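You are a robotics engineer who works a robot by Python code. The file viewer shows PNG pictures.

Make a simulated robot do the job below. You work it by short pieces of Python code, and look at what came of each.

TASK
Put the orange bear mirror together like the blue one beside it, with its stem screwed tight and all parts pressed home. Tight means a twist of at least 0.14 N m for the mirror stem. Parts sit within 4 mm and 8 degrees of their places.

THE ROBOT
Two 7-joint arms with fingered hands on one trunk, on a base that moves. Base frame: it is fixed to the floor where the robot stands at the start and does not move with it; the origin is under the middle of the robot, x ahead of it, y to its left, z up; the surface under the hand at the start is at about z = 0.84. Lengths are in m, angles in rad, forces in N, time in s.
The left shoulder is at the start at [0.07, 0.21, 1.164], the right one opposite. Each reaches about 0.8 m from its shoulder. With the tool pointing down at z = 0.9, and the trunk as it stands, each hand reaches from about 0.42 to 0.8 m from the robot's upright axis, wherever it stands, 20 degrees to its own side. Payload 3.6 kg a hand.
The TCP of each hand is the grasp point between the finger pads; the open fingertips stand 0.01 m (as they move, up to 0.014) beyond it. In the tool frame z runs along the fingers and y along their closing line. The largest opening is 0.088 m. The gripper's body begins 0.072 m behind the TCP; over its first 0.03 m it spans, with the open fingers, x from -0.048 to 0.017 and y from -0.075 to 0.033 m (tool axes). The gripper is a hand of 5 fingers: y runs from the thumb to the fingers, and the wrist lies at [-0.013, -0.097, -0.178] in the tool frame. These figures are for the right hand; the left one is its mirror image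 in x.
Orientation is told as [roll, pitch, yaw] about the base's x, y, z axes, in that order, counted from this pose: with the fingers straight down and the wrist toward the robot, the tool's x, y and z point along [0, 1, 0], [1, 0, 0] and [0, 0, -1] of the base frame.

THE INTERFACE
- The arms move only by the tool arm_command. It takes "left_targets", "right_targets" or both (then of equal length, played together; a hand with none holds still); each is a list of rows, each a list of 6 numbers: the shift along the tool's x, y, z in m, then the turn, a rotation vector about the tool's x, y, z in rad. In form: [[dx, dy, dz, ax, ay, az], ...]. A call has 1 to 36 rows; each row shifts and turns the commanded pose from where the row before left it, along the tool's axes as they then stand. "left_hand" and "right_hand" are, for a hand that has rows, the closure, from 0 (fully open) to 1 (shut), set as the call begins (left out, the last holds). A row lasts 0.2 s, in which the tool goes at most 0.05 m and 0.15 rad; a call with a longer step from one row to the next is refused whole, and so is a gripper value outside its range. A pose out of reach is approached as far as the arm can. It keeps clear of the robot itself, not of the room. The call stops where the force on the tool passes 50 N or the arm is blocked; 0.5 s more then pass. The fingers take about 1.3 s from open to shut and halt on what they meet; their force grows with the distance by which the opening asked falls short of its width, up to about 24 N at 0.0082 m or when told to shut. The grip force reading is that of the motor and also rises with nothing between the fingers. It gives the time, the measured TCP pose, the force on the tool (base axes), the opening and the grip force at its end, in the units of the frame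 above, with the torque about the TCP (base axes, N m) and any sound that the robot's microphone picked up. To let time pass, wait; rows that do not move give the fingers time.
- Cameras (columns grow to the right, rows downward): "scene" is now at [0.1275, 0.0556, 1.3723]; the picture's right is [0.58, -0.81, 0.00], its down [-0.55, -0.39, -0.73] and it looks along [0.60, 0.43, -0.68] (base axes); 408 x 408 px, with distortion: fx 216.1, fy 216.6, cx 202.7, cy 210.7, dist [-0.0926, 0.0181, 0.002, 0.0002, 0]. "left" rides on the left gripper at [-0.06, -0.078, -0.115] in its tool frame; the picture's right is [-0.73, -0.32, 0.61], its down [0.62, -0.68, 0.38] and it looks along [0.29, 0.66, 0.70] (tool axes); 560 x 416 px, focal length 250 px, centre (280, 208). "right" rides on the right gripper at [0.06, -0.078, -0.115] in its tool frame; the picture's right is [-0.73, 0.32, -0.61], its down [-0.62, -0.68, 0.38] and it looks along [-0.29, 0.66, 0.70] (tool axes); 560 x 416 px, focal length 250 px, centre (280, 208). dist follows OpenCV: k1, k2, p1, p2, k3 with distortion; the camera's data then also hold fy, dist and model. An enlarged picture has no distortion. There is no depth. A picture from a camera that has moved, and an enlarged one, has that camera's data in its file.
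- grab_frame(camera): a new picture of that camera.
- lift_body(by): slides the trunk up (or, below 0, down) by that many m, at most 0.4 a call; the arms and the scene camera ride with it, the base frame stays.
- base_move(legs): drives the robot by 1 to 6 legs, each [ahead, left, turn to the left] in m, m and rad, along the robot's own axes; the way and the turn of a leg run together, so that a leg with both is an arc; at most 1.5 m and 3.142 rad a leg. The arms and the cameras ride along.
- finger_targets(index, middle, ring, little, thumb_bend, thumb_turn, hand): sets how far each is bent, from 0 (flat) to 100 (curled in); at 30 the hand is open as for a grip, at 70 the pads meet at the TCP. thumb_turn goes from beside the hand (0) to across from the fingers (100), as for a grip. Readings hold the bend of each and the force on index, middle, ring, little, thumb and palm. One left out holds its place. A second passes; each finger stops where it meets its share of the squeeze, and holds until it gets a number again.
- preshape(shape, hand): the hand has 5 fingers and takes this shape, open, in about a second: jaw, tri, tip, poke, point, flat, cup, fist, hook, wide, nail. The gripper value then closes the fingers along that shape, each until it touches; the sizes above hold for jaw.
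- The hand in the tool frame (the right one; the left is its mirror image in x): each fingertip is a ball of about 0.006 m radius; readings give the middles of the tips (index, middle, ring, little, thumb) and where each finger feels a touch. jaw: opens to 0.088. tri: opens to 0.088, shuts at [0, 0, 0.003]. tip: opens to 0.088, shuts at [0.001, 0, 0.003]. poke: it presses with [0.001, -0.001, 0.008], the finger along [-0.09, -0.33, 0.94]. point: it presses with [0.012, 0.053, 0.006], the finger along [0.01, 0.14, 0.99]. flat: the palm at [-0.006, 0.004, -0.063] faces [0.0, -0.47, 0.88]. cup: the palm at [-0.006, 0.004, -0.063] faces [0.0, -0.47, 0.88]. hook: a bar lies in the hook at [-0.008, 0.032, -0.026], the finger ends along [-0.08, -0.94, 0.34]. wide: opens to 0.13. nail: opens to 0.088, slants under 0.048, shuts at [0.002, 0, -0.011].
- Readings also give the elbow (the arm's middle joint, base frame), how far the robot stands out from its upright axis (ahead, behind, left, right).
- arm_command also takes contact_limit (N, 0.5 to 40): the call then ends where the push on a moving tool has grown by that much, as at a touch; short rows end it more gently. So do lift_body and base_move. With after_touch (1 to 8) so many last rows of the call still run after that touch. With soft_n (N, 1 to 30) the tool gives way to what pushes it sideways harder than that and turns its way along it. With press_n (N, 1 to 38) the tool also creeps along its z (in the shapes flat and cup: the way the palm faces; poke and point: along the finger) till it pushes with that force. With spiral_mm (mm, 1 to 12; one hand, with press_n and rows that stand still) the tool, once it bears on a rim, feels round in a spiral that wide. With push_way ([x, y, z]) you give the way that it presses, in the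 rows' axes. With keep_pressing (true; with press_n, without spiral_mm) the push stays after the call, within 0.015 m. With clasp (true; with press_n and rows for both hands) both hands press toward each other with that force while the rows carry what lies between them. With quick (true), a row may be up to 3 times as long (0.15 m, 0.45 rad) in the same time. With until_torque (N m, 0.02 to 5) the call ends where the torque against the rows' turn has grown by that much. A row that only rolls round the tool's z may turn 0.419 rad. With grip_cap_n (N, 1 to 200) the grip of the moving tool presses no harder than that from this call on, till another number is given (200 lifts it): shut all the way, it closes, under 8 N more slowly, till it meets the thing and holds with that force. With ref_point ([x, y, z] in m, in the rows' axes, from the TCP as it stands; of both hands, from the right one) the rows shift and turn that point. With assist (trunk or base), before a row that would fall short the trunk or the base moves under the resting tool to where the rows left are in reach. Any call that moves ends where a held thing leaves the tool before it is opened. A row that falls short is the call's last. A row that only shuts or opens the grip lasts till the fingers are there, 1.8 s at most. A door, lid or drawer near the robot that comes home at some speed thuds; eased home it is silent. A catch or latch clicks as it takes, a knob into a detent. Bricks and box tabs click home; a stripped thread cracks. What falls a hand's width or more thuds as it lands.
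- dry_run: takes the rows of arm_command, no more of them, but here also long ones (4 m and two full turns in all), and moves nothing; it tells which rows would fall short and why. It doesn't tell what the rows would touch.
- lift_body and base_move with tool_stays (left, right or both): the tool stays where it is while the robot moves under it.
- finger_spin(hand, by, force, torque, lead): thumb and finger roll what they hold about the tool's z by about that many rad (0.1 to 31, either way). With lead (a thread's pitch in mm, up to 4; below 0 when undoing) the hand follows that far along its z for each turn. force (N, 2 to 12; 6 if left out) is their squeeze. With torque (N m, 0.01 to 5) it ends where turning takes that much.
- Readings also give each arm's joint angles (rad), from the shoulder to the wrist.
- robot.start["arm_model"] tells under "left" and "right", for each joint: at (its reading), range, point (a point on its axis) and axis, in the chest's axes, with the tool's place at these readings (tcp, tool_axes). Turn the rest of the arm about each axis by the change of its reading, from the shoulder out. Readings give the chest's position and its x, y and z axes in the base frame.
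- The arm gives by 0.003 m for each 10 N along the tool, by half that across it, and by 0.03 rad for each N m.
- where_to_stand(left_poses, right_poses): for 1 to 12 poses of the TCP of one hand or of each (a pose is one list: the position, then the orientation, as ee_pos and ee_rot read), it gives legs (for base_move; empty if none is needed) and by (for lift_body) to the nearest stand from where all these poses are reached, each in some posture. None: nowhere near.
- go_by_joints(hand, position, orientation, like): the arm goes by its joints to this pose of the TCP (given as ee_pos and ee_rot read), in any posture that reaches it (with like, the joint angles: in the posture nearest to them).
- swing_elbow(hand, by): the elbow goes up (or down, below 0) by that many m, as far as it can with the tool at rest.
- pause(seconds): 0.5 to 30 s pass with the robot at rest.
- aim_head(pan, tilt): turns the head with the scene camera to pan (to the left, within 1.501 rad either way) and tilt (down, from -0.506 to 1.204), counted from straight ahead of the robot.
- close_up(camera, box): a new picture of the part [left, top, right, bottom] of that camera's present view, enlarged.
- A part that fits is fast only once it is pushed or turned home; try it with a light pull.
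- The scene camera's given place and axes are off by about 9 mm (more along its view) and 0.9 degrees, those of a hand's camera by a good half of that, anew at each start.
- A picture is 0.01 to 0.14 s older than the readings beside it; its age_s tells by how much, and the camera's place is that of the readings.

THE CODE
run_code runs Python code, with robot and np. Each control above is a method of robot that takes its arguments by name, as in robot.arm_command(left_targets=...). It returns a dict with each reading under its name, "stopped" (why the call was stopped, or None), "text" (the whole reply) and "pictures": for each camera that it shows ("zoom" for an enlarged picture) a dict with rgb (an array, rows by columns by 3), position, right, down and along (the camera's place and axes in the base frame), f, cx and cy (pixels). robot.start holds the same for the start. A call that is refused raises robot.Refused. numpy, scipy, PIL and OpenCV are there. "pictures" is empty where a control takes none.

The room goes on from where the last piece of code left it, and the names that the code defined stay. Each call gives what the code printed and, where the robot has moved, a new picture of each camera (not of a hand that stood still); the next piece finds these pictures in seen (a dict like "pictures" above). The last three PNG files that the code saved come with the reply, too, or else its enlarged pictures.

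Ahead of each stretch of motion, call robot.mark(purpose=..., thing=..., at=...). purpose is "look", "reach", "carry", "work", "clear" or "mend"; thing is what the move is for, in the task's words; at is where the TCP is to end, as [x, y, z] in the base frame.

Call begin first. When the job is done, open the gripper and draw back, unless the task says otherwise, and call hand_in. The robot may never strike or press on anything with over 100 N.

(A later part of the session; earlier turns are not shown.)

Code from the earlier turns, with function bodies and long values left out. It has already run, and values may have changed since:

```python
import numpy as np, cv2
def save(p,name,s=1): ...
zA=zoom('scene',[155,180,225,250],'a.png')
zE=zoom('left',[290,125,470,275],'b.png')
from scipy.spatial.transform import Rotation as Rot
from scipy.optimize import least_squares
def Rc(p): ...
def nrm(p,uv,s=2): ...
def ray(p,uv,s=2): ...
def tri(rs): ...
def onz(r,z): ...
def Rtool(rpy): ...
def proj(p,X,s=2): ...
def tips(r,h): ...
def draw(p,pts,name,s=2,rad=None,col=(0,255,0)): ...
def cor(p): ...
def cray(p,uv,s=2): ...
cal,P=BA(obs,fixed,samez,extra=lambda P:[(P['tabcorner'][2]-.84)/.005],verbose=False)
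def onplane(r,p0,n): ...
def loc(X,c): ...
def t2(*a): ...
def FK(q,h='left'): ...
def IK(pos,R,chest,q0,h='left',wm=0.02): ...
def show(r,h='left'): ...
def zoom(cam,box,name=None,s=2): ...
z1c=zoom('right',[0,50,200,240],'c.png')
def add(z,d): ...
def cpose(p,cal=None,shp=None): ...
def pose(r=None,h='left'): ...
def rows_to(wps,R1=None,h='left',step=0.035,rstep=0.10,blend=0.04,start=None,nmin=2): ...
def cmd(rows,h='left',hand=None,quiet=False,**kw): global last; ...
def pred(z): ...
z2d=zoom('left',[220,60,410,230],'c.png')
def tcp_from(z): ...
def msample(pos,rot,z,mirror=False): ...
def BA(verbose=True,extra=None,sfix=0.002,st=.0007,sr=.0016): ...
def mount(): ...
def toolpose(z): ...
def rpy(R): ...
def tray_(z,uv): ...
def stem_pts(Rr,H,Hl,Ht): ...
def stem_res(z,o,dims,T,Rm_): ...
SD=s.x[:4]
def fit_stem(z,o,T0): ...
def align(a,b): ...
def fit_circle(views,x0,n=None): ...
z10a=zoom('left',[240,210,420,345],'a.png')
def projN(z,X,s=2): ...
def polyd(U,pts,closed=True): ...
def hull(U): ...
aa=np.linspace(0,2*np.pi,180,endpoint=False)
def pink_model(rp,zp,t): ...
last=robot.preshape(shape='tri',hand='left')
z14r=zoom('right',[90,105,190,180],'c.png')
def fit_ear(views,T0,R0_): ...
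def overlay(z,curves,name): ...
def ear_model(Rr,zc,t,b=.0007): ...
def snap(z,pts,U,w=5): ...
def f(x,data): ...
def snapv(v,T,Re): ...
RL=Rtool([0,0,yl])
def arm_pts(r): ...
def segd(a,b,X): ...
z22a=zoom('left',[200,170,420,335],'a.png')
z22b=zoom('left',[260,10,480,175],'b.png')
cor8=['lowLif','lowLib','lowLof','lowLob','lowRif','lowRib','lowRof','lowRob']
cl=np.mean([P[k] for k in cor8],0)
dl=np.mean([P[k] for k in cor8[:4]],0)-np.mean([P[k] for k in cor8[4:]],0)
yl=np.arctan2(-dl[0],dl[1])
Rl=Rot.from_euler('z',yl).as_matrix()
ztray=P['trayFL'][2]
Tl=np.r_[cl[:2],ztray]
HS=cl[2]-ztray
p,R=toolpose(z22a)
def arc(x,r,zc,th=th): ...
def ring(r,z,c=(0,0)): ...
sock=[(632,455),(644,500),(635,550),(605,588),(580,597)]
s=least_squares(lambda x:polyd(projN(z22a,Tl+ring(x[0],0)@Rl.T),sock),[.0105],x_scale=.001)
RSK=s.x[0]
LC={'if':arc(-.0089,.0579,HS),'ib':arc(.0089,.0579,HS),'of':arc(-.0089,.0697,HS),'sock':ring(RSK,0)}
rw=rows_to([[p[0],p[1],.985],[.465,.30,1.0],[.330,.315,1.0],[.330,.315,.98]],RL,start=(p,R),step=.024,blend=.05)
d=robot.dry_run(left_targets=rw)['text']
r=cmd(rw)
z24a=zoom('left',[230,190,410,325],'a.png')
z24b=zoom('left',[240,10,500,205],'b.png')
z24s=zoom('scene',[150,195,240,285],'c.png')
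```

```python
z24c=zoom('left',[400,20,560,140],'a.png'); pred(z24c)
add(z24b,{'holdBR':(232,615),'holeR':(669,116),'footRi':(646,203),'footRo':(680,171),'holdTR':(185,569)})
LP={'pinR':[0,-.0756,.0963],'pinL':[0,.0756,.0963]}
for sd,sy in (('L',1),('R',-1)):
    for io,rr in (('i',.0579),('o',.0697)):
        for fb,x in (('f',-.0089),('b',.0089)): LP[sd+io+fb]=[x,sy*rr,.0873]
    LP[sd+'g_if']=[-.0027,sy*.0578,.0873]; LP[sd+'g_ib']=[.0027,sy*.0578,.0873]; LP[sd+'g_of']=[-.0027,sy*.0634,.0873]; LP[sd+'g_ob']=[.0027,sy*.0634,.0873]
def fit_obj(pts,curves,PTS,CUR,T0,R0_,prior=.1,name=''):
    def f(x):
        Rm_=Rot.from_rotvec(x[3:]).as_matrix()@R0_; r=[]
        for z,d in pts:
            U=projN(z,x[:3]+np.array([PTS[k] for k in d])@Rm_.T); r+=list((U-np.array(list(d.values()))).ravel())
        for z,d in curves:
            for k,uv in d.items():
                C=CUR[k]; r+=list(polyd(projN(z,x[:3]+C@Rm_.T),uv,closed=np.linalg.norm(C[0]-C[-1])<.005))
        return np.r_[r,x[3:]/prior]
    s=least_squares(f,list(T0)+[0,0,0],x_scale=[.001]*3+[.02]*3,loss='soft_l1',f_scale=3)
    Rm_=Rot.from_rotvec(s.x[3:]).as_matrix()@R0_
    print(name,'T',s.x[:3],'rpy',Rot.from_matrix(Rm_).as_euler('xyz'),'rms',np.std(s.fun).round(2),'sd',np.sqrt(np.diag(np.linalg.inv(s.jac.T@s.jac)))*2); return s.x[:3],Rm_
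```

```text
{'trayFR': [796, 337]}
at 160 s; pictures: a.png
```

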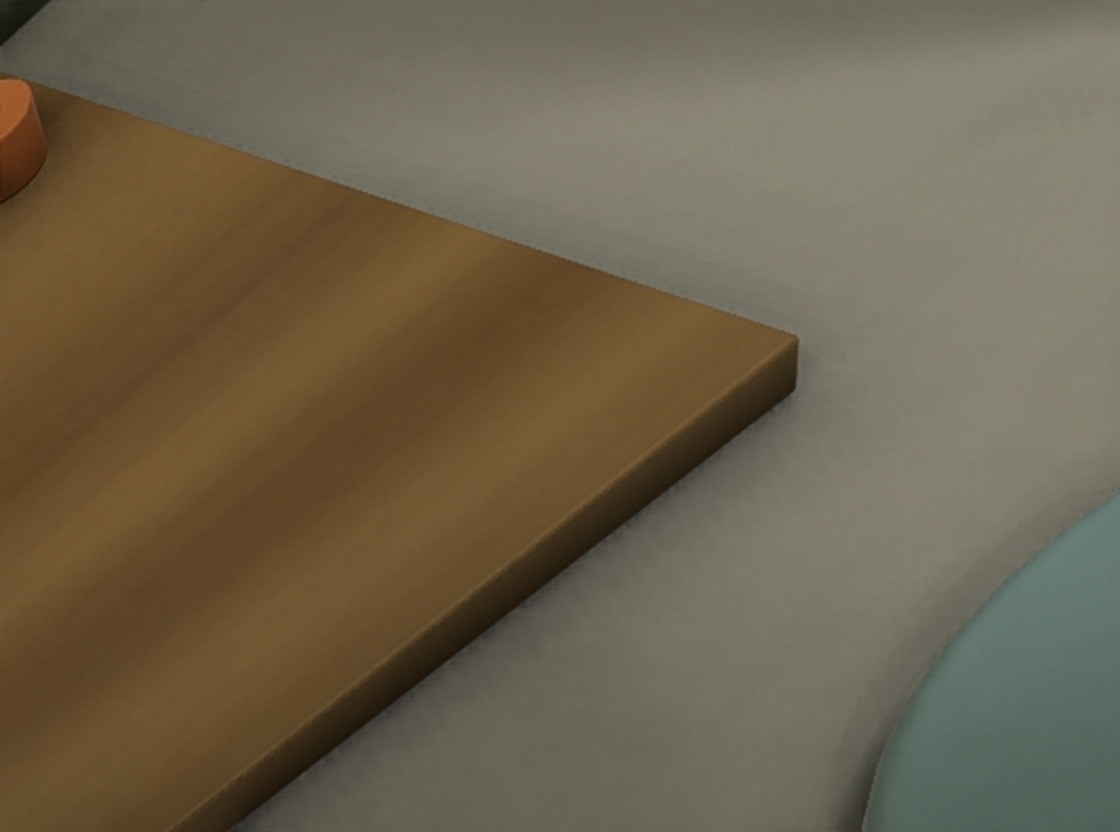

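```python
add(z24c,{'trayFR':(797,336)})
add(z24a,{'stem2':(615,533)}); add(z10a,{'stem2':(117,223)}) if False else None
BA(verbose=['stud'])
p,R=toolpose(z24a); print(p,rpy(R))
# check the fitting method on the tray view first
fit_obj([(z22b,{'pinR':(402,190),'Rif':(299,597),'Rib':(189,477),'Rof':(459,446),'Rob':(322,343)})],[(z22a,{'sock':sock,'ib':[(611,5),(597,100),(560,195),(500,285),(420,372),(330,437)],'of':[(853,5),(835,110),(790,230),(720,345),(650,428)]})],LP,LC,Tl,Rl,name='tray'); print(Tl,yl)
T,Rf=fit_obj([(z24b,{'pinR':(353,158),'Rif':(285,502),'Rib':(198,404),'Rof':(411,368),'Rob':(304,287),'Rg_if':(250,464),'Rg_ib':(224,435),'Rg_of':(304,405),'Rg_ob':(276,380)})],
 [(z24a,{'ib':[(513,5),(490,95),(450,170),(400,245),(330,325),(250,395),(180,443)],'of':[(797,10),(775,105),(730,205),(665,315),(600,395)],'sock':[(585,425),(604,470),(603,525),(580,572),(540,603),(505,609)]})],LP,LC,p-[0,0,.027],Rl,name='held')
print('socket in tool',R.T@(T-p))
o24={'top':[(656,456),(716,464),(756,511),(765,581),(736,644),(675,671),(615,656),(577,604)],'line':[(890,577),(903,641),(877,695)],'tip':[(615,533)]}
Ts,Rs,e,sg=fit_stem(z24a,o24,[.328,.315,.862]); print('stem',Ts,Rs[:,2],e,'tip',Ts+Rs[:,2]*SD[3])
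for zz in (.932,.933,.934): print(onz(cray(z24a,(615,533)),zz))
X,e=tri([cray(z24a,(615,533)),cray(z24s,(367,456))]); print(X,e)
overlay(z24s,[projN(z24s,T+v@Rf.T) for v in LC.values()]+[projN(z24s,Ts+stem_pts(*SD)['top']@Rs.T)],'a.png')
```

```text
res trayFL ('left', 2) [0.8619 0.2078]
  res holdBR ('scene', 0) [-1.2787  0.4433]
  res trayBR ('left', 0) [-1.2379 -0.3824]
  res footRi ('right', 0) [-0.3365  1.217 ]
left [-0.0021  0.0003  0.0082  0.0015 -0.0017 -0.001 ] [0.0004 0.0004 0.0011 0.0016 0.0015 0.0015]
('scene', 6) (('left', 34), array([ 0.2,  0.1,  0.2, -1. ,  0.5, -0.9]))
stud [0.3272 0.3145 0.8728] [0.0008 0.0006 0.0012]
[0.3294 0.316  0.9806] [-0.0051  0.0011 -0.0205]
tray T [0.495  0.1751 0.8503] rpy [ 0.0011 -0.0041 -0.0144] rms 1.69 sd [0.0002 0.0002 0.0002 0.0022 0.0043 0.0047]
[0.4947 0.175  0.8502] -0.01878633385253456
held T [0.3277 0.3157 0.9538] rpy [-0.0446  0.0128 -0.    ] rms 1.5 sd [0.0001 0.0001 0.0002 0.0015 0.0041 0.004 ]
socket in tool [-0.0002 -0.0017  0.0268]
stem [0.3267 0.3146 0.8634] [-0.0007 -0.002   1.    ] 1.6509998796624479 tip [0.3266 0.3144 0.935 ]
[0.3281 0.3149 0.932 ]
[0.3277 0.3146 0.933 ]
[0.3272 0.3143 0.934 ]
[0.325  0.3127 0.9388] [np.float64(3.0352538789082936e-05), np.float64(3.0352538789005012e-05)]
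at 160 s; pictures: a.png
```

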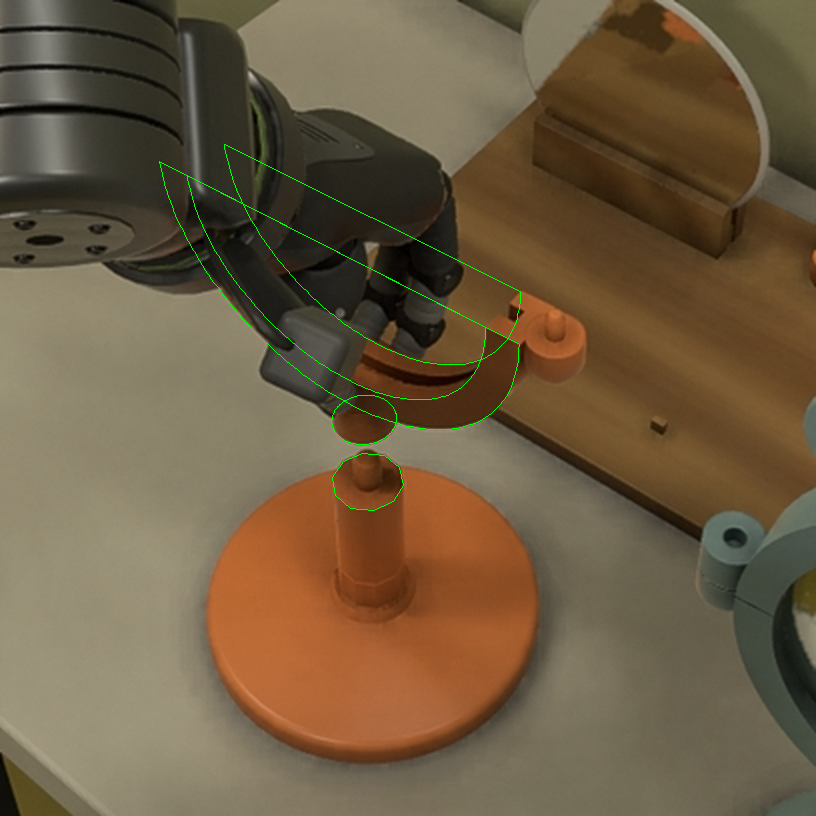

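```python
dR=Rf.T
foot=np.array([.3270,.3144,.937]); p1=foot+dR@(p-T); R1=dR@R
r=cmd(rows_to([p1],R1,start=(p,R),step=.008,rstep=.04))
dn=R1.T@np.array([0,0,-1.])
r=cmd([list(dn*.0018)+[0,0,0]]*12,contact_limit=6); print(r['left_fingertips'],r['text'].split('head pan')[1])
z25a=zoom('left',[230,190,410,325],'a.png')
z25b=zoom('left',[240,10,500,205],'b.png'); pred(z25b)
z25s=zoom('scene',[160,215,228,283],'c.png')
```

```text
t 161.2 stop None | pos [0.3288 0.3124 0.9634] rot [0.04, -0.01, -0.021] F [0.7, -0.3, -0.3] M [0.02, -0.01, -0.02] gap 0.0105 grip 20.0 elbow [0.0059, 0.5031, 1.1896]
t 162.5 stop stopped in row 4 (left hand): the force on the tool changed by as much as was asked; the commanded pose now lies on the row's line, as far along as the tool got | pos [0.3299 0.3131 0.9612] rot [0.04, -0.008, -0.021] F [-0.2, -0.1, -0.4] M [0.02, 0.0, -0.01] gap 0.0116 grip 20.0 elbow [0.0068, 0.5038, 1.1903]
[[-0.0061, 0.0102, 0.0036], [0.0043, 0.0102, 0.0027], [0.0208, -0.0039, -0.0544], [0.031, -0.0055, -0.0596], [-0.0021, -0.0159, 0.0032]] , tilt: [0.62, 0.745]
stopped in row 4 (left hand): the force on the tool changed by as much as was asked; the commanded pose now lies on the row's line, as far along as the tool got
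{'trayFL': [52, 1098], 'holdBL': [14, 779], 'holdBR': [206, 585], 'ear1': [210, 817], 'ear2': [378, 664], 'pinL': [178, 329], 'holeL': [259, 439], 'holeR': [647, 33], 'tabL': [217, 215], 'trayBR': [662, 1], 'footLo': [303, 458], 'footLi': [330, 431], 'padLof': [222, 271], 'padLob': [209, 259], 'holdTR': [153, 539], 'lowLif': [272, 307], 'lowLib': [244, 281], 'padLif': [268, 221], 'padLib': [252, 210], 'padRif': [460, 5], 'footRi': [627, 127], 'footRo': [662, 92], 'lowLof': [234, 349], 'lowLob': [208, 322]}
at 163 s; pictures: scene, left, a.png, b.png, c.png
```

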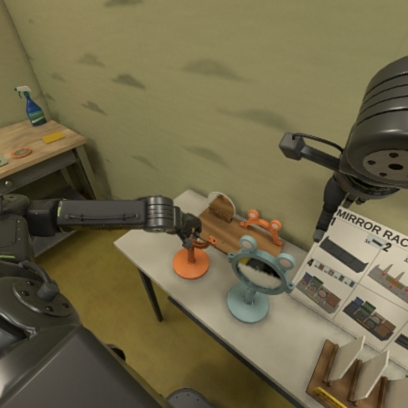

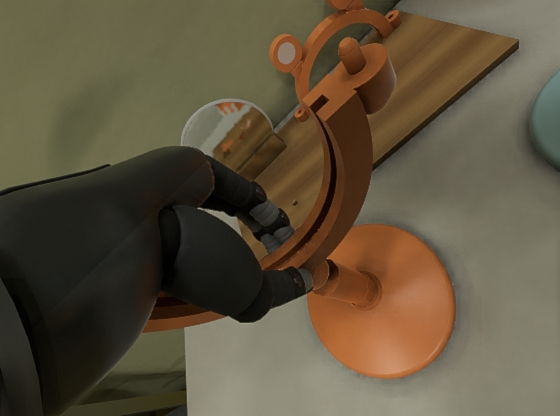

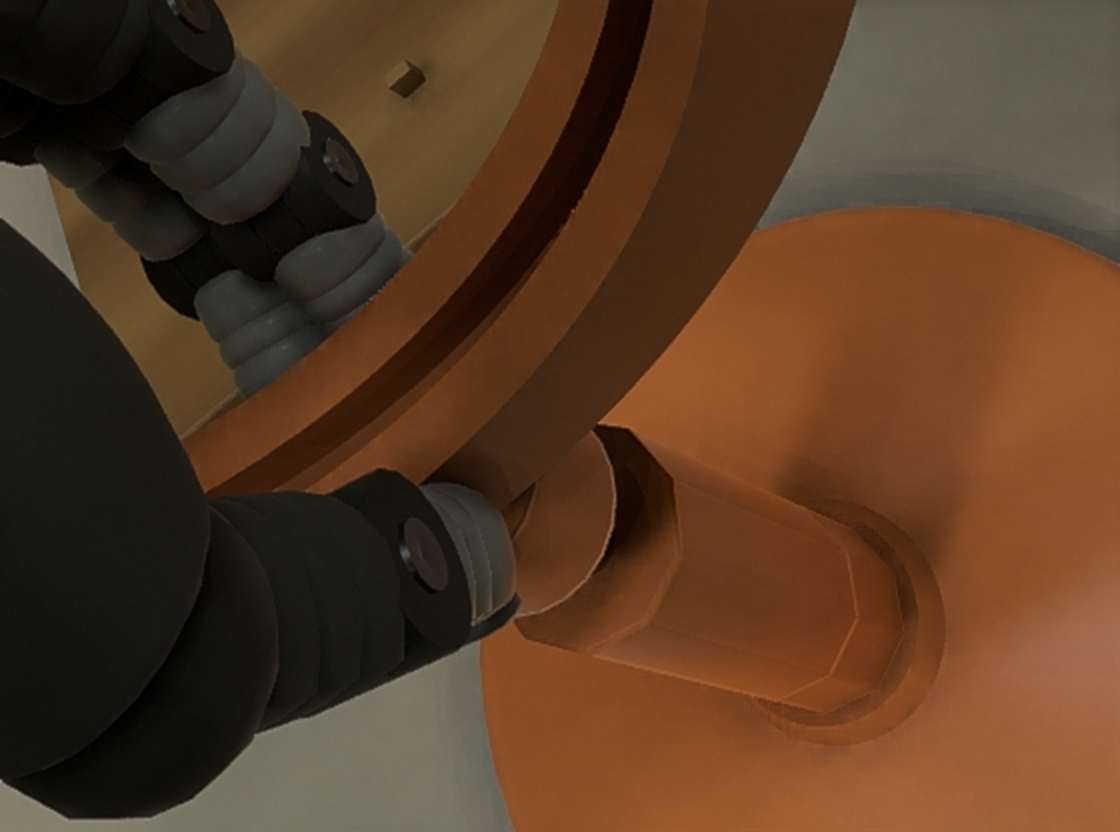

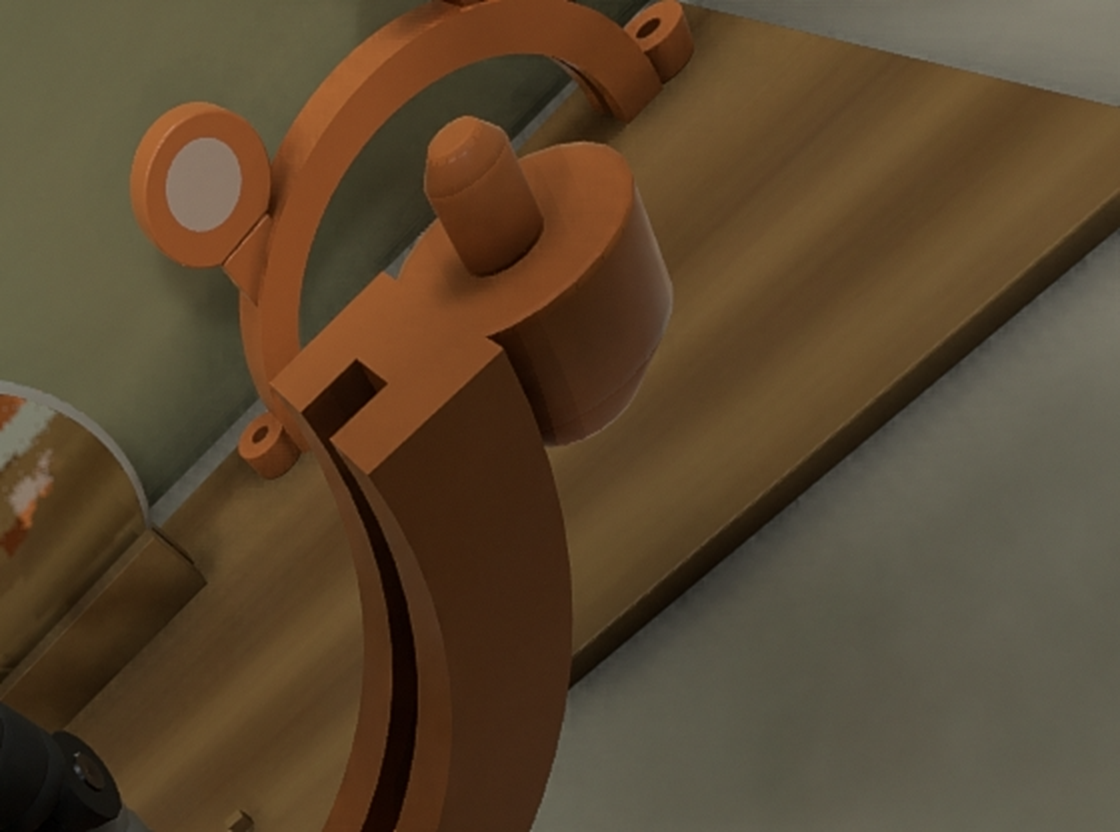

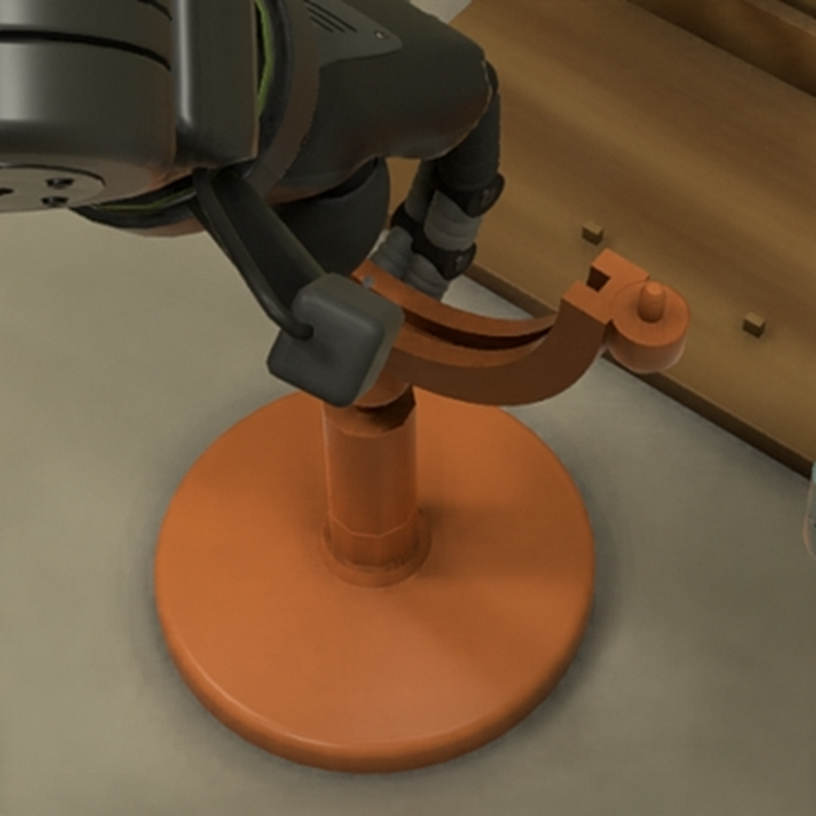

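```python
add(z25b,{'holdBR':(206,583),'holeR':(648,29),'footRi':(627,123),'footRo':(663,88),'holdTR':(152,534),'holeL':(260,435),'padLof':(222,266),'padLif':(269,215)})
BA(verbose=['stud'])
p,R=toolpose(z25a); print(p,rpy(R))
T,Rf=fit_obj([(z25b,{'pinR':(455,138),'Rif':(369,474),'Rib':(270,384),'Rof':(504,346),'Rob':(386,271),'Rg_if':(330,439),'Rg_ib':(300,412),'Rg_of':(388,383),'Rg_ob':(357,359)})],
 [(z25a,{'ib':[(556,5),(528,90),(480,170),(420,247),(340,328),(250,395),(185,437)],'of':[(853,5),(825,95),(775,200),(700,307),(620,400)],'sock':[(595,430),(613,475),(612,530),(592,573),(555,605),(522,615)]})],LP,LC,p-[0,0,.027],Rl,name='held')
print('socket in tool',R.T@(T-p))
o25={'top':[(629,428),(673,482),(681,552),(647,623),(586,650),(525,638)],'line':[(845,551),(857,615),(830,676),(780,697)],'bot':[(894,568),(903,630),(876,690),(823,711)]}
Ts,Rs,e,sg=fit_stem(z25a,o25,[.328,.315,.862]); print('stem',Ts,Rs[:,2],e,'tip',Ts+Rs[:,2]*SD[3])
overlay(z25s,[projN(z25s,T+v@Rf.T) for v in LC.values()]+[projN(z25s,Ts+stem_pts(*SD)['top']@Rs.T)],'a.png')
```

```text
res trayFL ('left', 2) [0.8589 0.2048]
  res holdBR ('scene', 0) [-1.2921  0.4498]
  res trayBR ('left', 0) [-1.2379 -0.3794]
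  res footRi ('right', 0) [-0.3392  1.1946]
left [-0.0021  0.0003  0.0083  0.0012 -0.0015 -0.0012] [0.0004 0.0004 0.001  0.0015 0.0014 0.0015]
('scene', 6) (('left', 36), array([-0. ,  0.6,  0.3, -0.9,  0.3, -0.6]))
stud [0.3272 0.3144 0.8728] [0.0008 0.0006 0.0012]
[0.3295 0.313  0.9598] [ 0.0395 -0.0087 -0.0199]
held T [0.3272 0.3135 0.933 ] rpy [0.0582 0.0094 0.002 ] rms 1.69 sd [0.0001 0.0001 0.0002 0.0019 0.0043 0.0041]
socket in tool [-0.0006 -0.0026  0.0267]
stem [0.3269 0.3139 0.8621] [0.0021 0.0073 1.    ] 1.812689497337037 tip [0.327  0.3144 0.9338]
at 163 s; pictures: a.png
```

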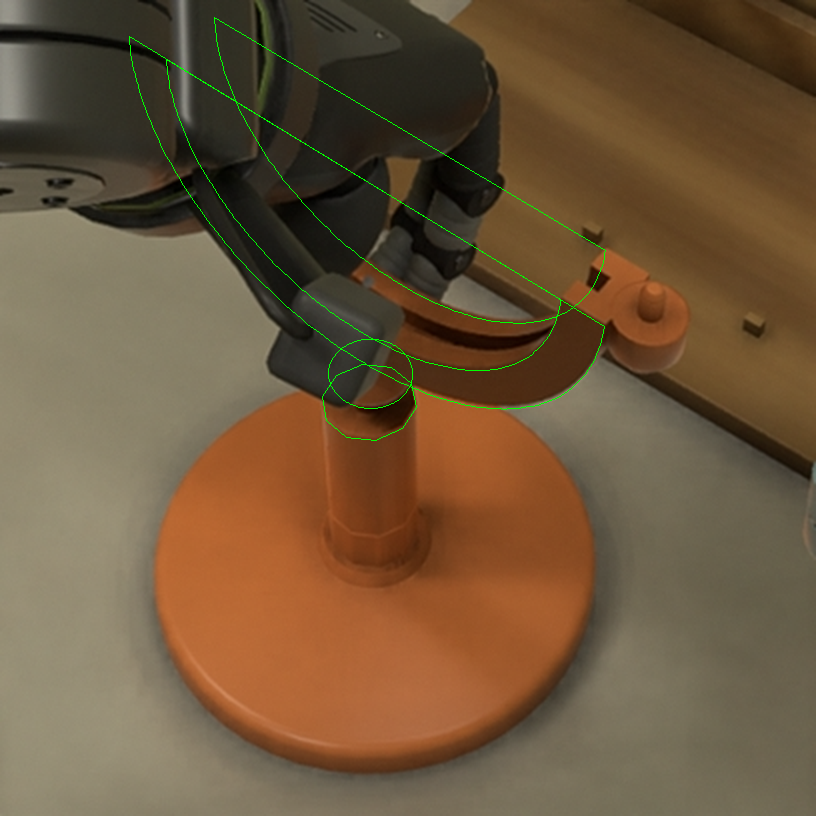

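```python
dR=Rot.from_euler('z',0).as_matrix()@Rf.T
foot=np.array([.3270,.3146,.9338]); p1=foot+dR@(p-T); R1=dR@R
r=cmd(rows_to([p1],R1,start=(p,R),step=.008,rstep=.04))
dn=R1.T@np.array([0,0,-1.])
r=cmd([list(dn*.0015)+[0,0,0]]*12,contact_limit=6); print(r['left_fingertips'],r['text'].split('head pan')[1])
z26a=zoom('left',[230,190,410,325],'a.png')
z26b=zoom('left',[240,10,500,205],'b.png'); pred(z26b)
z26s=zoom('scene',[160,215,228,283],'c.png')
```

```text
t 163.8 stop None | pos [0.3308 0.3156 0.9639] rot [-0.016, -0.019, -0.021] F [-0.4, -0.1, -0.1] M [-0.01, 0.04, -0.01] gap 0.011 grip 20.0 elbow [0.0031, 0.5066, 1.2018]
t 166.8 stop stopped in row 12 (left hand): the force on the tool changed by as much as was asked; the commanded pose now lies on the row's line, as far along as the tool got | pos [0.3299 0.3146 0.9489] rot [-0.018, -0.019, -0.019] F [-2.0, -2.0, 2.1] M [0.0, 0.04, 0.03] gap 0.0117 grip 20.1 elbow [-0.0033, 0.5066, 1.1924]
[[-0.0071, 0.0108, 0.0033], [0.0084, 0.0086, 0.0018], [0.0208, -0.0039, -0.0544], [0.031, -0.0055, -0.0596], [0.0005, -0.0147, 0.002]] , tilt: [0.62, 0.745]
heard: snap
stopped in row 12 (left hand): the force on the tool changed by as much as was asked; the commanded pose now lies on the row's line, as far along as the tool got
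{'trayFL': [5, 1095], 'holdBR': [185, 581], 'ear1': [180, 809], 'ear2': [356, 658], 'pinL': [168, 305], 'holeL': [244, 437], 'holeR': [642, 54], 'tabL': [211, 205], 'trayBR': [658, 27], 'footLo': [287, 459], 'footLi': [315, 433], 'padLof': [214, 262], 'padLob': [201, 250], 'holdTR': [133, 531], 'lowLif': [264, 288], 'lowLib': [236, 263], 'padLif': [262, 214], 'padLib': [246, 204], 'padRif': [461, 10], 'padRib': [440, 3], 'footRi': [620, 146], 'footRo': [655, 113], 'lowLof': [224, 329], 'lowLob': [198, 302]}
at 167 s; pictures: scene, left, a.png, b.png, c.png
```

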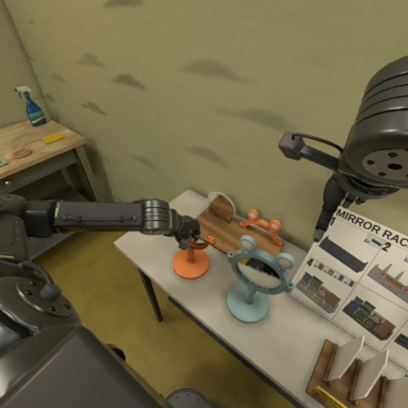

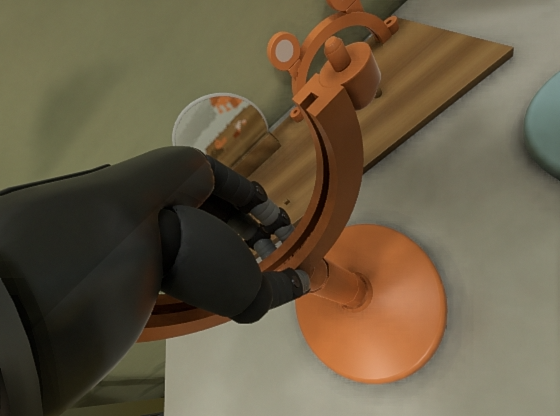

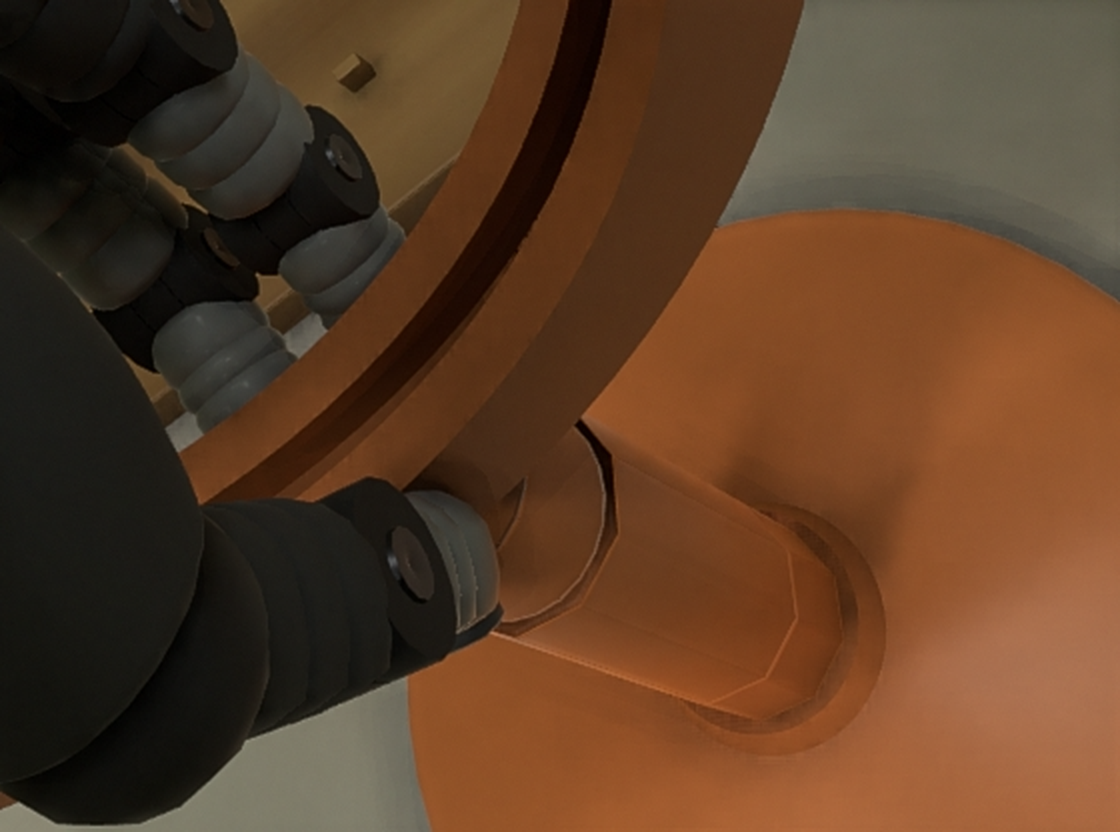

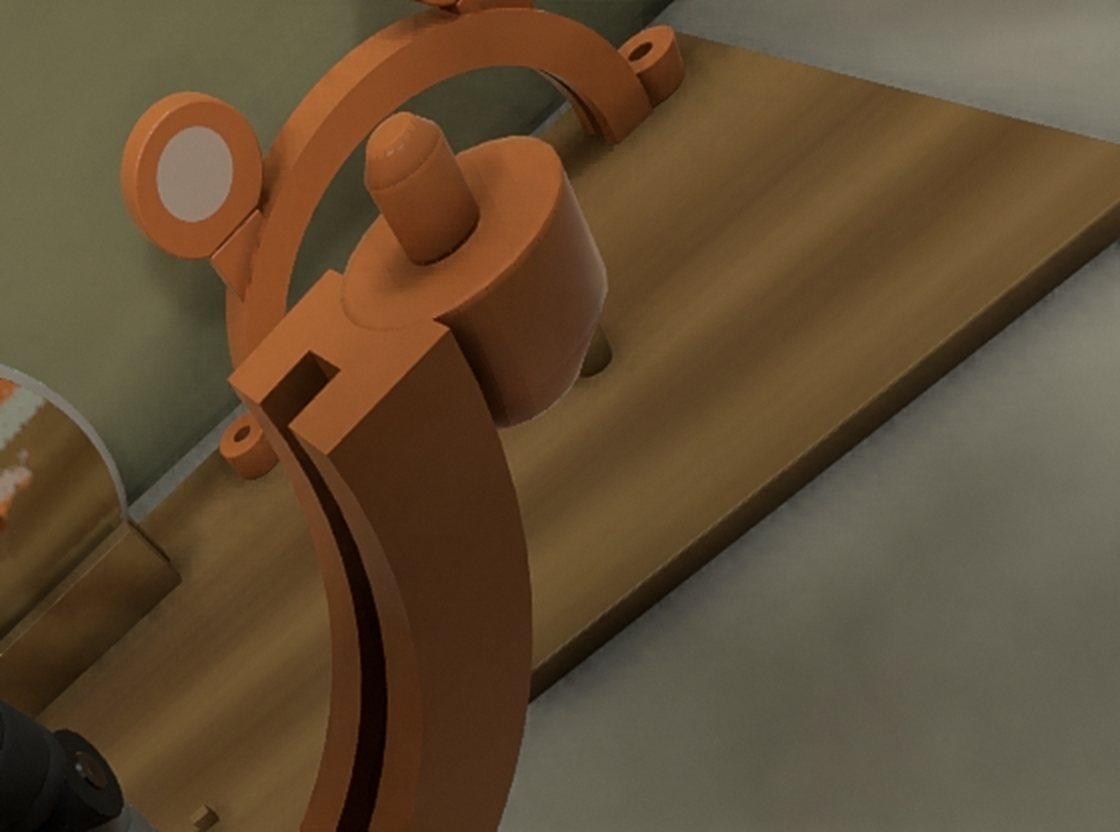

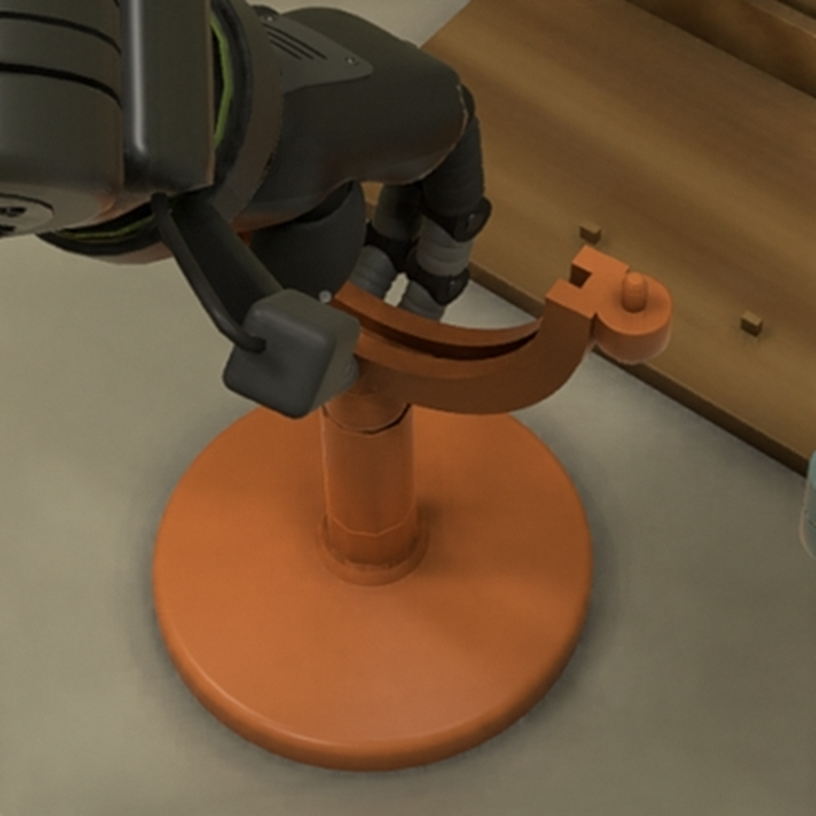

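```python
def disc(Rr,t): return np.vstack([np.c_[np.full(180,x),Rr*np.cos(aa),Rr*np.sin(aa)] for x in (-t/2,t/2)])
gv=[(z2d,[(165,490),(172,400),(215,300),(290,205),(380,130),(480,88),(580,75),(670,95),(750,150),(800,220),(816,300),(812,365)],[(184,490),(200,395),(250,297),(330,203),(430,135),(520,105),(600,100),(680,118),(745,160),(790,220),(807,300)]),
(z1c,[(229,70),(238,32),(272,18),(330,35),(390,80),(450,150),(495,220),(514,285),(502,322)],[]),
(zA,[(391,180),(405,110),(445,74),(490,65),(560,80),(640,130),(710,210),(752,300),(759,370),(740,415)],[]),
(zE,[(122,300),(140,225),(200,148),(290,85),(400,55),(470,75),(508,130),(135,355),(190,398)],[]),
(z14r,[(280,10),(298,60),(305,120),(298,175),(270,218),(235,235)],[(268,30),(279,100),(272,170),(250,205)])]
def f(x,gv):
    Rm_=Rot.from_euler('yz',[x[3],x[4]]).as_matrix(); M=x[:3]+disc(x[5],x[6])@Rm_.T; r=[]
    for z,sl,fr in gv:
        U=projN(z,M); r+=list(polyd(hull(U),sl))
        if fr: r+=list(polyd(U[:180],fr))
    return np.array(r)
s=least_squares(f,[.563,.348,.915,0,-.02,.062,.004],args=(gv,),x_scale=[.001]*3+[.02]*2+[.001]*2,loss='soft_l1',f_scale=2)
for it in range(2):
    x=s.x; M=x[:3]+disc(x[5],x[6])@Rot.from_euler('yz',[x[3],x[4]]).as_matrix().T
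    gv2=[(z,snap(z,sl,hull(projN(z,M)),w=4),snap(z,fr,projN(z,M)[:180],w=4) if fr else []) for z,sl,fr in gv]
    s=least_squares(f,x,args=(gv2,),x_scale=[.001]*3+[.02]*2+[.001]*2,loss='soft_l1',f_scale=2)
print(s.x,np.std(s.fun)); GL=s.x.copy()
print('holder',P['holdBL'],P['holdBR'],P['holdTR'])
add(z26b,{'holdBR':(181,579),'holeR':(641,51),'footRi':(616,145),'footRo':(653,111),'holeL':(242,433),'padLof':(211,258),'padLif':(261,211)})
BA(verbose=['stud']); p,R=toolpose(z26a); print(p,rpy(R))
T,Rf=fit_obj([(z26b,{'pinR':(394,135),'Rif':(327,456),'Rib':(228,380),'Rof':(449,329),'Rob':(330,269),'Rg_if':(288,426),'Rg_ib':(259,404),'Rg_of':(342,372),'Rg_ob':(309,352)})],
 [(z26a,{'ib':[(520,5),(495,90),(455,165),(400,245),(330,327),(250,398),(182,450)],'of':[(803,5),(777,105),(730,210),(660,318),(590,408)],'sock':[(580,428),(602,475),(601,535),(580,582),(545,612),(505,622)]})],LP,LC,p-[0,0,.027],Rl,name='seated')
```

```text
[ 0.5614  0.3482  0.9137 -0.071  -0.0421  0.0615  0.0068] 4.096747408609004
holder [0.5536 0.398  0.8503] [0.5517 0.2988 0.8504] [0.5516 0.2986 0.8777]
  res trayFL ('left', 2) [0.8565 0.2058]
  res holdBR ('scene', 0) [-1.3001  0.4405]
  res trayBR ('left', 0) [-1.2349 -0.3763]
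  res footRi ('right', 0) [-0.368   1.1626]
left [-0.0021  0.0003  0.0082  0.0011 -0.0013 -0.0013] [0.0004 0.0004 0.001  0.0015 0.0014 0.0015]
('scene', 6) (('left', 38), array([ 0.3,  0.5,  0. , -0.7,  1.2, -0.4]))
stud [0.3272 0.3143 0.8729] [0.0008 0.0006 0.0012]
[0.3288 0.3144 0.9492] [-0.0168 -0.0192 -0.0194]
seated T [0.3265 0.3144 0.9229] rpy [-0.0046  0.0052  0.0654] rms 1.95 sd [0.0002 0.0001 0.0002 0.002  0.0046 0.0045]
at 167 s; pictures: none, as the robot has not moved
```

```python
o26={'top':[(612,458),(618,530),(581,603),(515,637)],'line':[(786,548),(797,616),(767,678),(714,706)],'bot':[(833,572),(841,637),(815,695),(762,718)]}
Ts,Rs,e,sg=fit_stem(z26a,o26,[.327,.3145,.862]); print('stem',Ts,Rs[:,2],e,'top',Ts+Rs[:,2]*SD[1])
for v in gv2: print(v[0]['shot'],np.round(f(GL,[v]),1))
M=GL[:3]+disc(GL[5],GL[6])@Rot.from_euler('yz',[GL[3],GL[4]]).as_matrix().T
overlay(z2d,[projN(z2d,M[:180]),projN(z2d,M[180:])],'a.png')
z26g=zoom('left',[160,80,290,177],None); overlay(z26g,[projN(z26g,M[:180]),projN(z26g,M[180:])],'b.png')
z26r=zoom('right',[30,45,135,140],None); overlay(z26r,[projN(z26r,M[:180]),projN(z26r,M[180:])],'c.png'); pred(z26r)
```

```text
stem [0.3265 0.3143 0.8636] [0.0036 0.0067 1.    ] 1.5667224629846495 top [0.3267 0.3147 0.922 ]
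('left', 2) [-1.7  0.4  0.3 -1.2 -2.3 -3.3 -3.9 -4.5 -2.6 -1.1  0.1  0.1  8.5  4.8  2.  -0.7 -1.6  0.6  2.9  6.5 10.5 11.6  9.1]
('right', 1) [ 1.2 -0.8 -1.1  0.4 -1.  -0.9 -1.3  1.7 -2.8]
('scene', 0) [ 0.6 -1.1 -1.2  1.2  0.6 -0.8 -0.8 -0.2  0.7 -5.4]
('left', 0) [ 0.2  1.1 -0.8 -1.5 -1.8 -3.6  0.1 -4.1  0.2]
('right', 19) [ 7.1  6.9  4.6 -0.6 -9.7 -9.4 -6.3 -1.7  2.   5.3]
{'holdBL': [334, 465], 'holdBR': [745, 791], 'ear1': [189, 869], 'ear2': [483, 1083], 'pinL': [805, 815], 'holeL': [986, 856], 'footLo': [972, 920], 'footLi': [1015, 954], 'padLof': [1107, 816], 'holdTR': [760, 720], 'lowLif': [846, 930], 'lowLib': [917, 884], 'lowLof': [791, 886], 'lowLob': [864, 841]}
at 167 s; pictures: a.png, b.png, c.png
```

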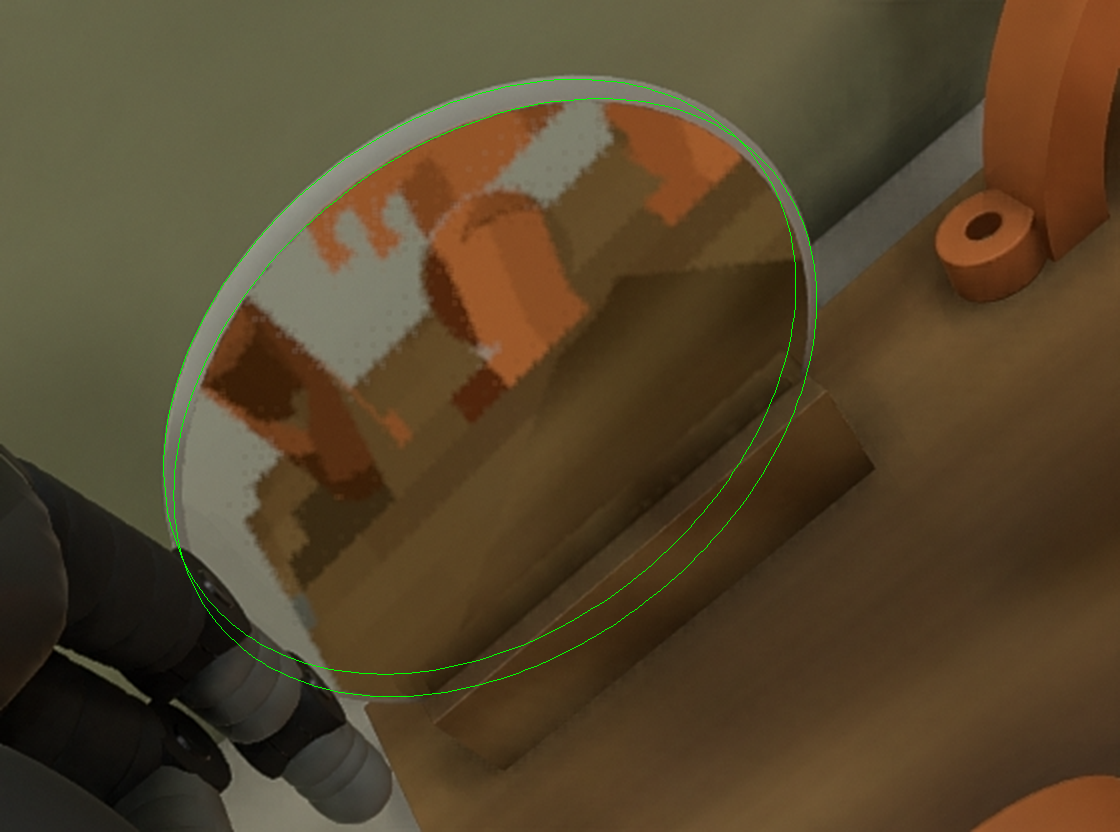

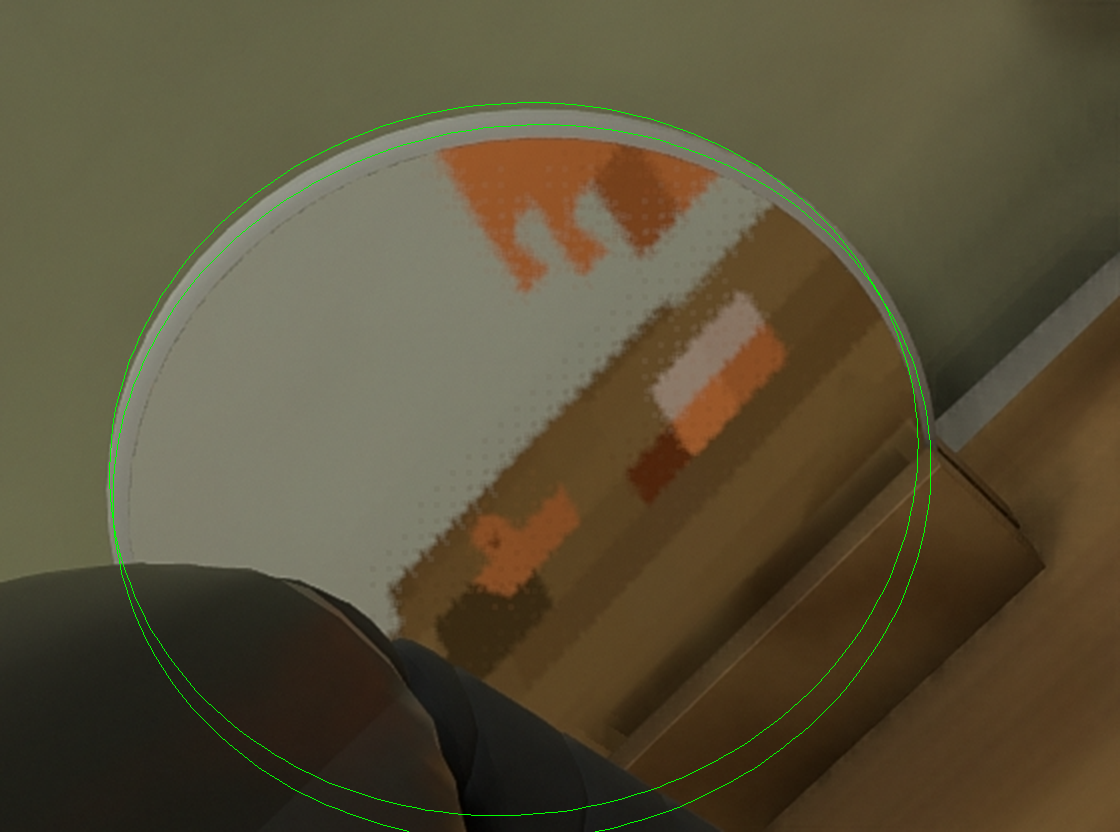

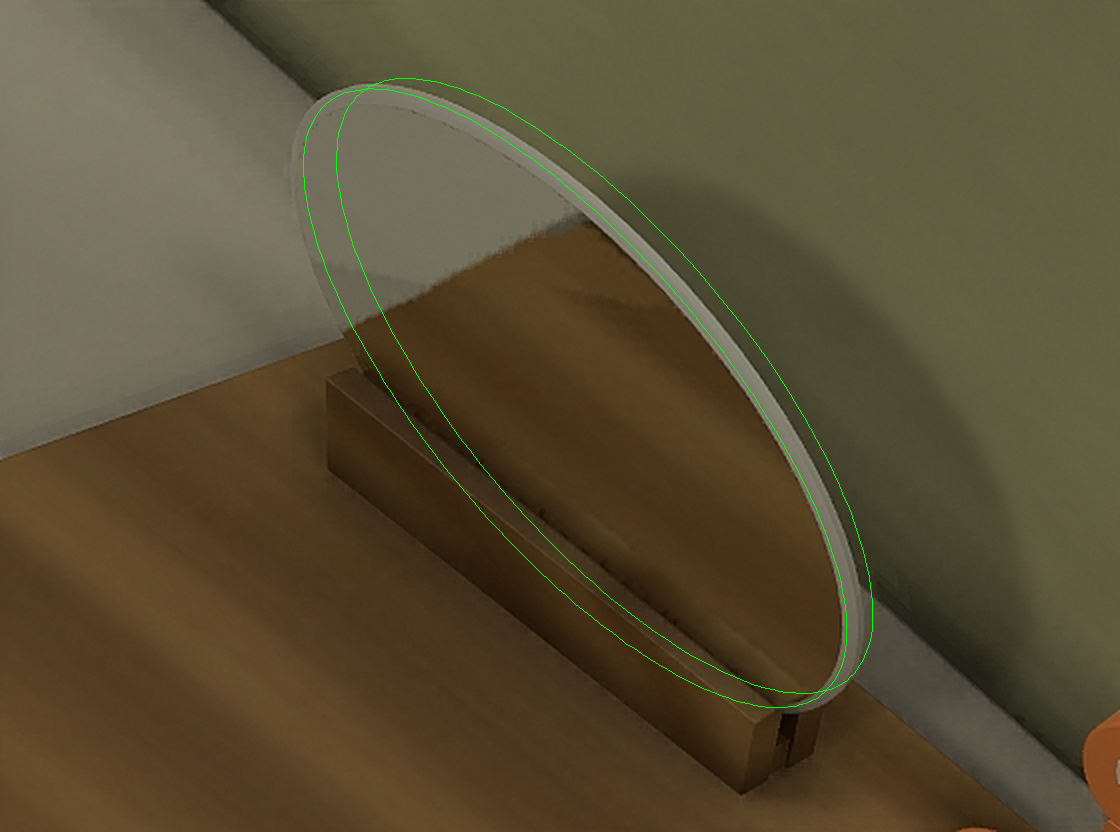

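```python
add(z26r,{'holdBL':(328,469),'holdBR':(742,795),'holdTR':(756,723)}); BA(verbose=False)
gv+= [(z26g,[(107,500),(120,400),(175,290),(270,195),(390,132),(540,109),(680,135),(800,205),(890,300),(932,405)],[(130,490),(165,345),(260,235),(400,160),(540,138),(660,153),(770,203),(860,275),(905,350)]),
(z26r,[(292,175),(305,115),(340,90),(385,84),(470,110),(570,172),(680,275),(780,400),(840,510),(863,610),(852,680),(815,710)],[(400,107),(500,150),(600,230),(700,335),(780,450),(830,560),(843,640),(820,695)])]
def face(Rr,t): return np.c_[np.full(180,-t/2),Rr*np.cos(aa),Rr*np.sin(aa)]
def f(x,gv):
    Rm_=Rot.from_euler('yz',[x[3],x[4]]).as_matrix(); M=x[:3]+disc(x[5],x[6])@Rm_.T; F=x[:3]+face(x[7],x[6])@Rm_.T; r=[]
    for z,sl,fr in gv:
        r+=list(polyd(hull(projN(z,M)),sl))
        if fr: r+=list(polyd(projN(z,F),fr))
    return np.array(r)
s=least_squares(f,[.563,.348,.915,0,-.02,.062,.004,.060],args=(gv,),x_scale=[.001]*3+[.02]*2+[.001]*3,loss='soft_l1',f_scale=2)
print(s.x,np.std(s.fun)); GL=s.x.copy()
for v in gv: print(v[0]['shot'],np.round(f(GL,[v]),1))
```

```text
res trayFL ('left', 2) [0.8536 0.2039]
  res holdBR ('scene', 0) [-1.2622  0.4359]
  res trayBR ('left', 0) [-1.2344 -0.3748]
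  res footRi ('right', 0) [-0.3703  1.1642]
[ 0.5609  0.3485  0.9124 -0.0583 -0.0303  0.0626  0.0038  0.0605] 3.823980406479406
('left', 2) [  0.6  -3.4  -4.3  -5.9 -11.5 -10.   -7.3  -1.    4.6   3.5   2.3  -1.    1.9  -0.4  -2.2  -8.1 -11.7 -10.7  -7.4  -3.2   0.6  -0.2   1. ]
('right', 1) [ 2.9  2.3 -0.3 -2.5 -2.3  0.3 -1.7 -1.7 -0.2]
('scene', 0) [ 3.1  3.   0.5 -1.2 -3.8 -4.6 -2.9 -1.4 -1.7 -1. ]
('left', 0) [ 1.3 -2.2 -1.3 -1.2 -2.7 -1.5  1.7  0.   0.7]
('right', 19) [ 4.8  1.6  2.4  0.9 -4.  -2.3 -7.1 -2.3  0.5  1.5]
('left', 38) [-1.9  0.2  3.4  4.2  2.4  2.9  5.   8.2  0.8  0.1  3.6 -1.9  1.2  3.2  4.5  3.8  4.4 -2.9 -3.5]
('right', 38) [-1.3 -2.5 -1.9  1.7  5.2  4.3  4.2  1.  -0.7  2.4 -0.9 -2.5  3.7  3.6  6.1  4.8  3.6  2.  -0.7 -3.5]
at 167 s; pictures: none, as the robot has not moved
```

```python
for sel,nm in ((gv[-2:],'late'),(gv[:4],'early')):
    s=least_squares(f,GL,args=(sel,),x_scale=[.001]*3+[.02]*2+[.001]*3,loss='soft_l1',f_scale=2); print(nm,s.x,np.std(s.fun))
    if nm=='late': G2=s.x.copy()
GL=G2
Rg=Rot.from_euler('yz',[GL[3],GL[4]]).as_matrix(); print('top',GL[:3]+Rg[:,2]*GL[5],'grip',GL[:3]+Rg[:,2]*(GL[5]-.02))
for ps in ([.561,.3485,.958],[.561,.3485,1.03],[.327,.3145,1.12],[.57,.178,.915]):
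    q,e,m,pts=IK(np.array(ps),Rtool([0,0,-.02]),np.array(last['chest position']),np.array(last['left_joint angles'])); print(ps,np.round(q,2),round(e,3),round(m,2),pts[3],pts[5])
```

```text
late [ 0.561   0.3488  0.9121 -0.0739 -0.0305  0.0627  0.0042  0.0609] 2.2146176101047077
early [ 0.5609  0.348   0.913  -0.0344 -0.0226  0.0623  0.003   0.06  ] 1.956693125569382
top [0.5564 0.3489 0.9746] grip [0.5578 0.3489 0.9546]
[0.561, 0.3485, 0.958] [ 1.21  0.76 -1.33  1.    1.18 -0.79  0.29] 0.0 0.62 [0.1783 0.4001 1.1855] [0.4643 0.3631 1.1358]
[0.561, 0.3485, 1.03] [ 1.41  0.82 -1.48  1.1   1.29 -0.88  0.34] 0.0 0.54 [0.1772 0.4145 1.2316] [0.4643 0.3631 1.2078]
[0.327, 0.3145, 1.12] [ 1.74  1.48 -1.63  2.26  1.19 -1.19  0.84] 0.001 0.22 [0.0042 0.5131 1.273 ] [0.2303 0.3291 1.2978]
[0.57, 0.178, 0.915] [ 1.18  0.45 -1.42  1.01  0.86 -0.84  0.74] 0.0 0.58 [0.2178 0.3184 1.1599] [0.4733 0.1926 1.0928]
at 167 s; pictures: none, as the robot has not moved
```

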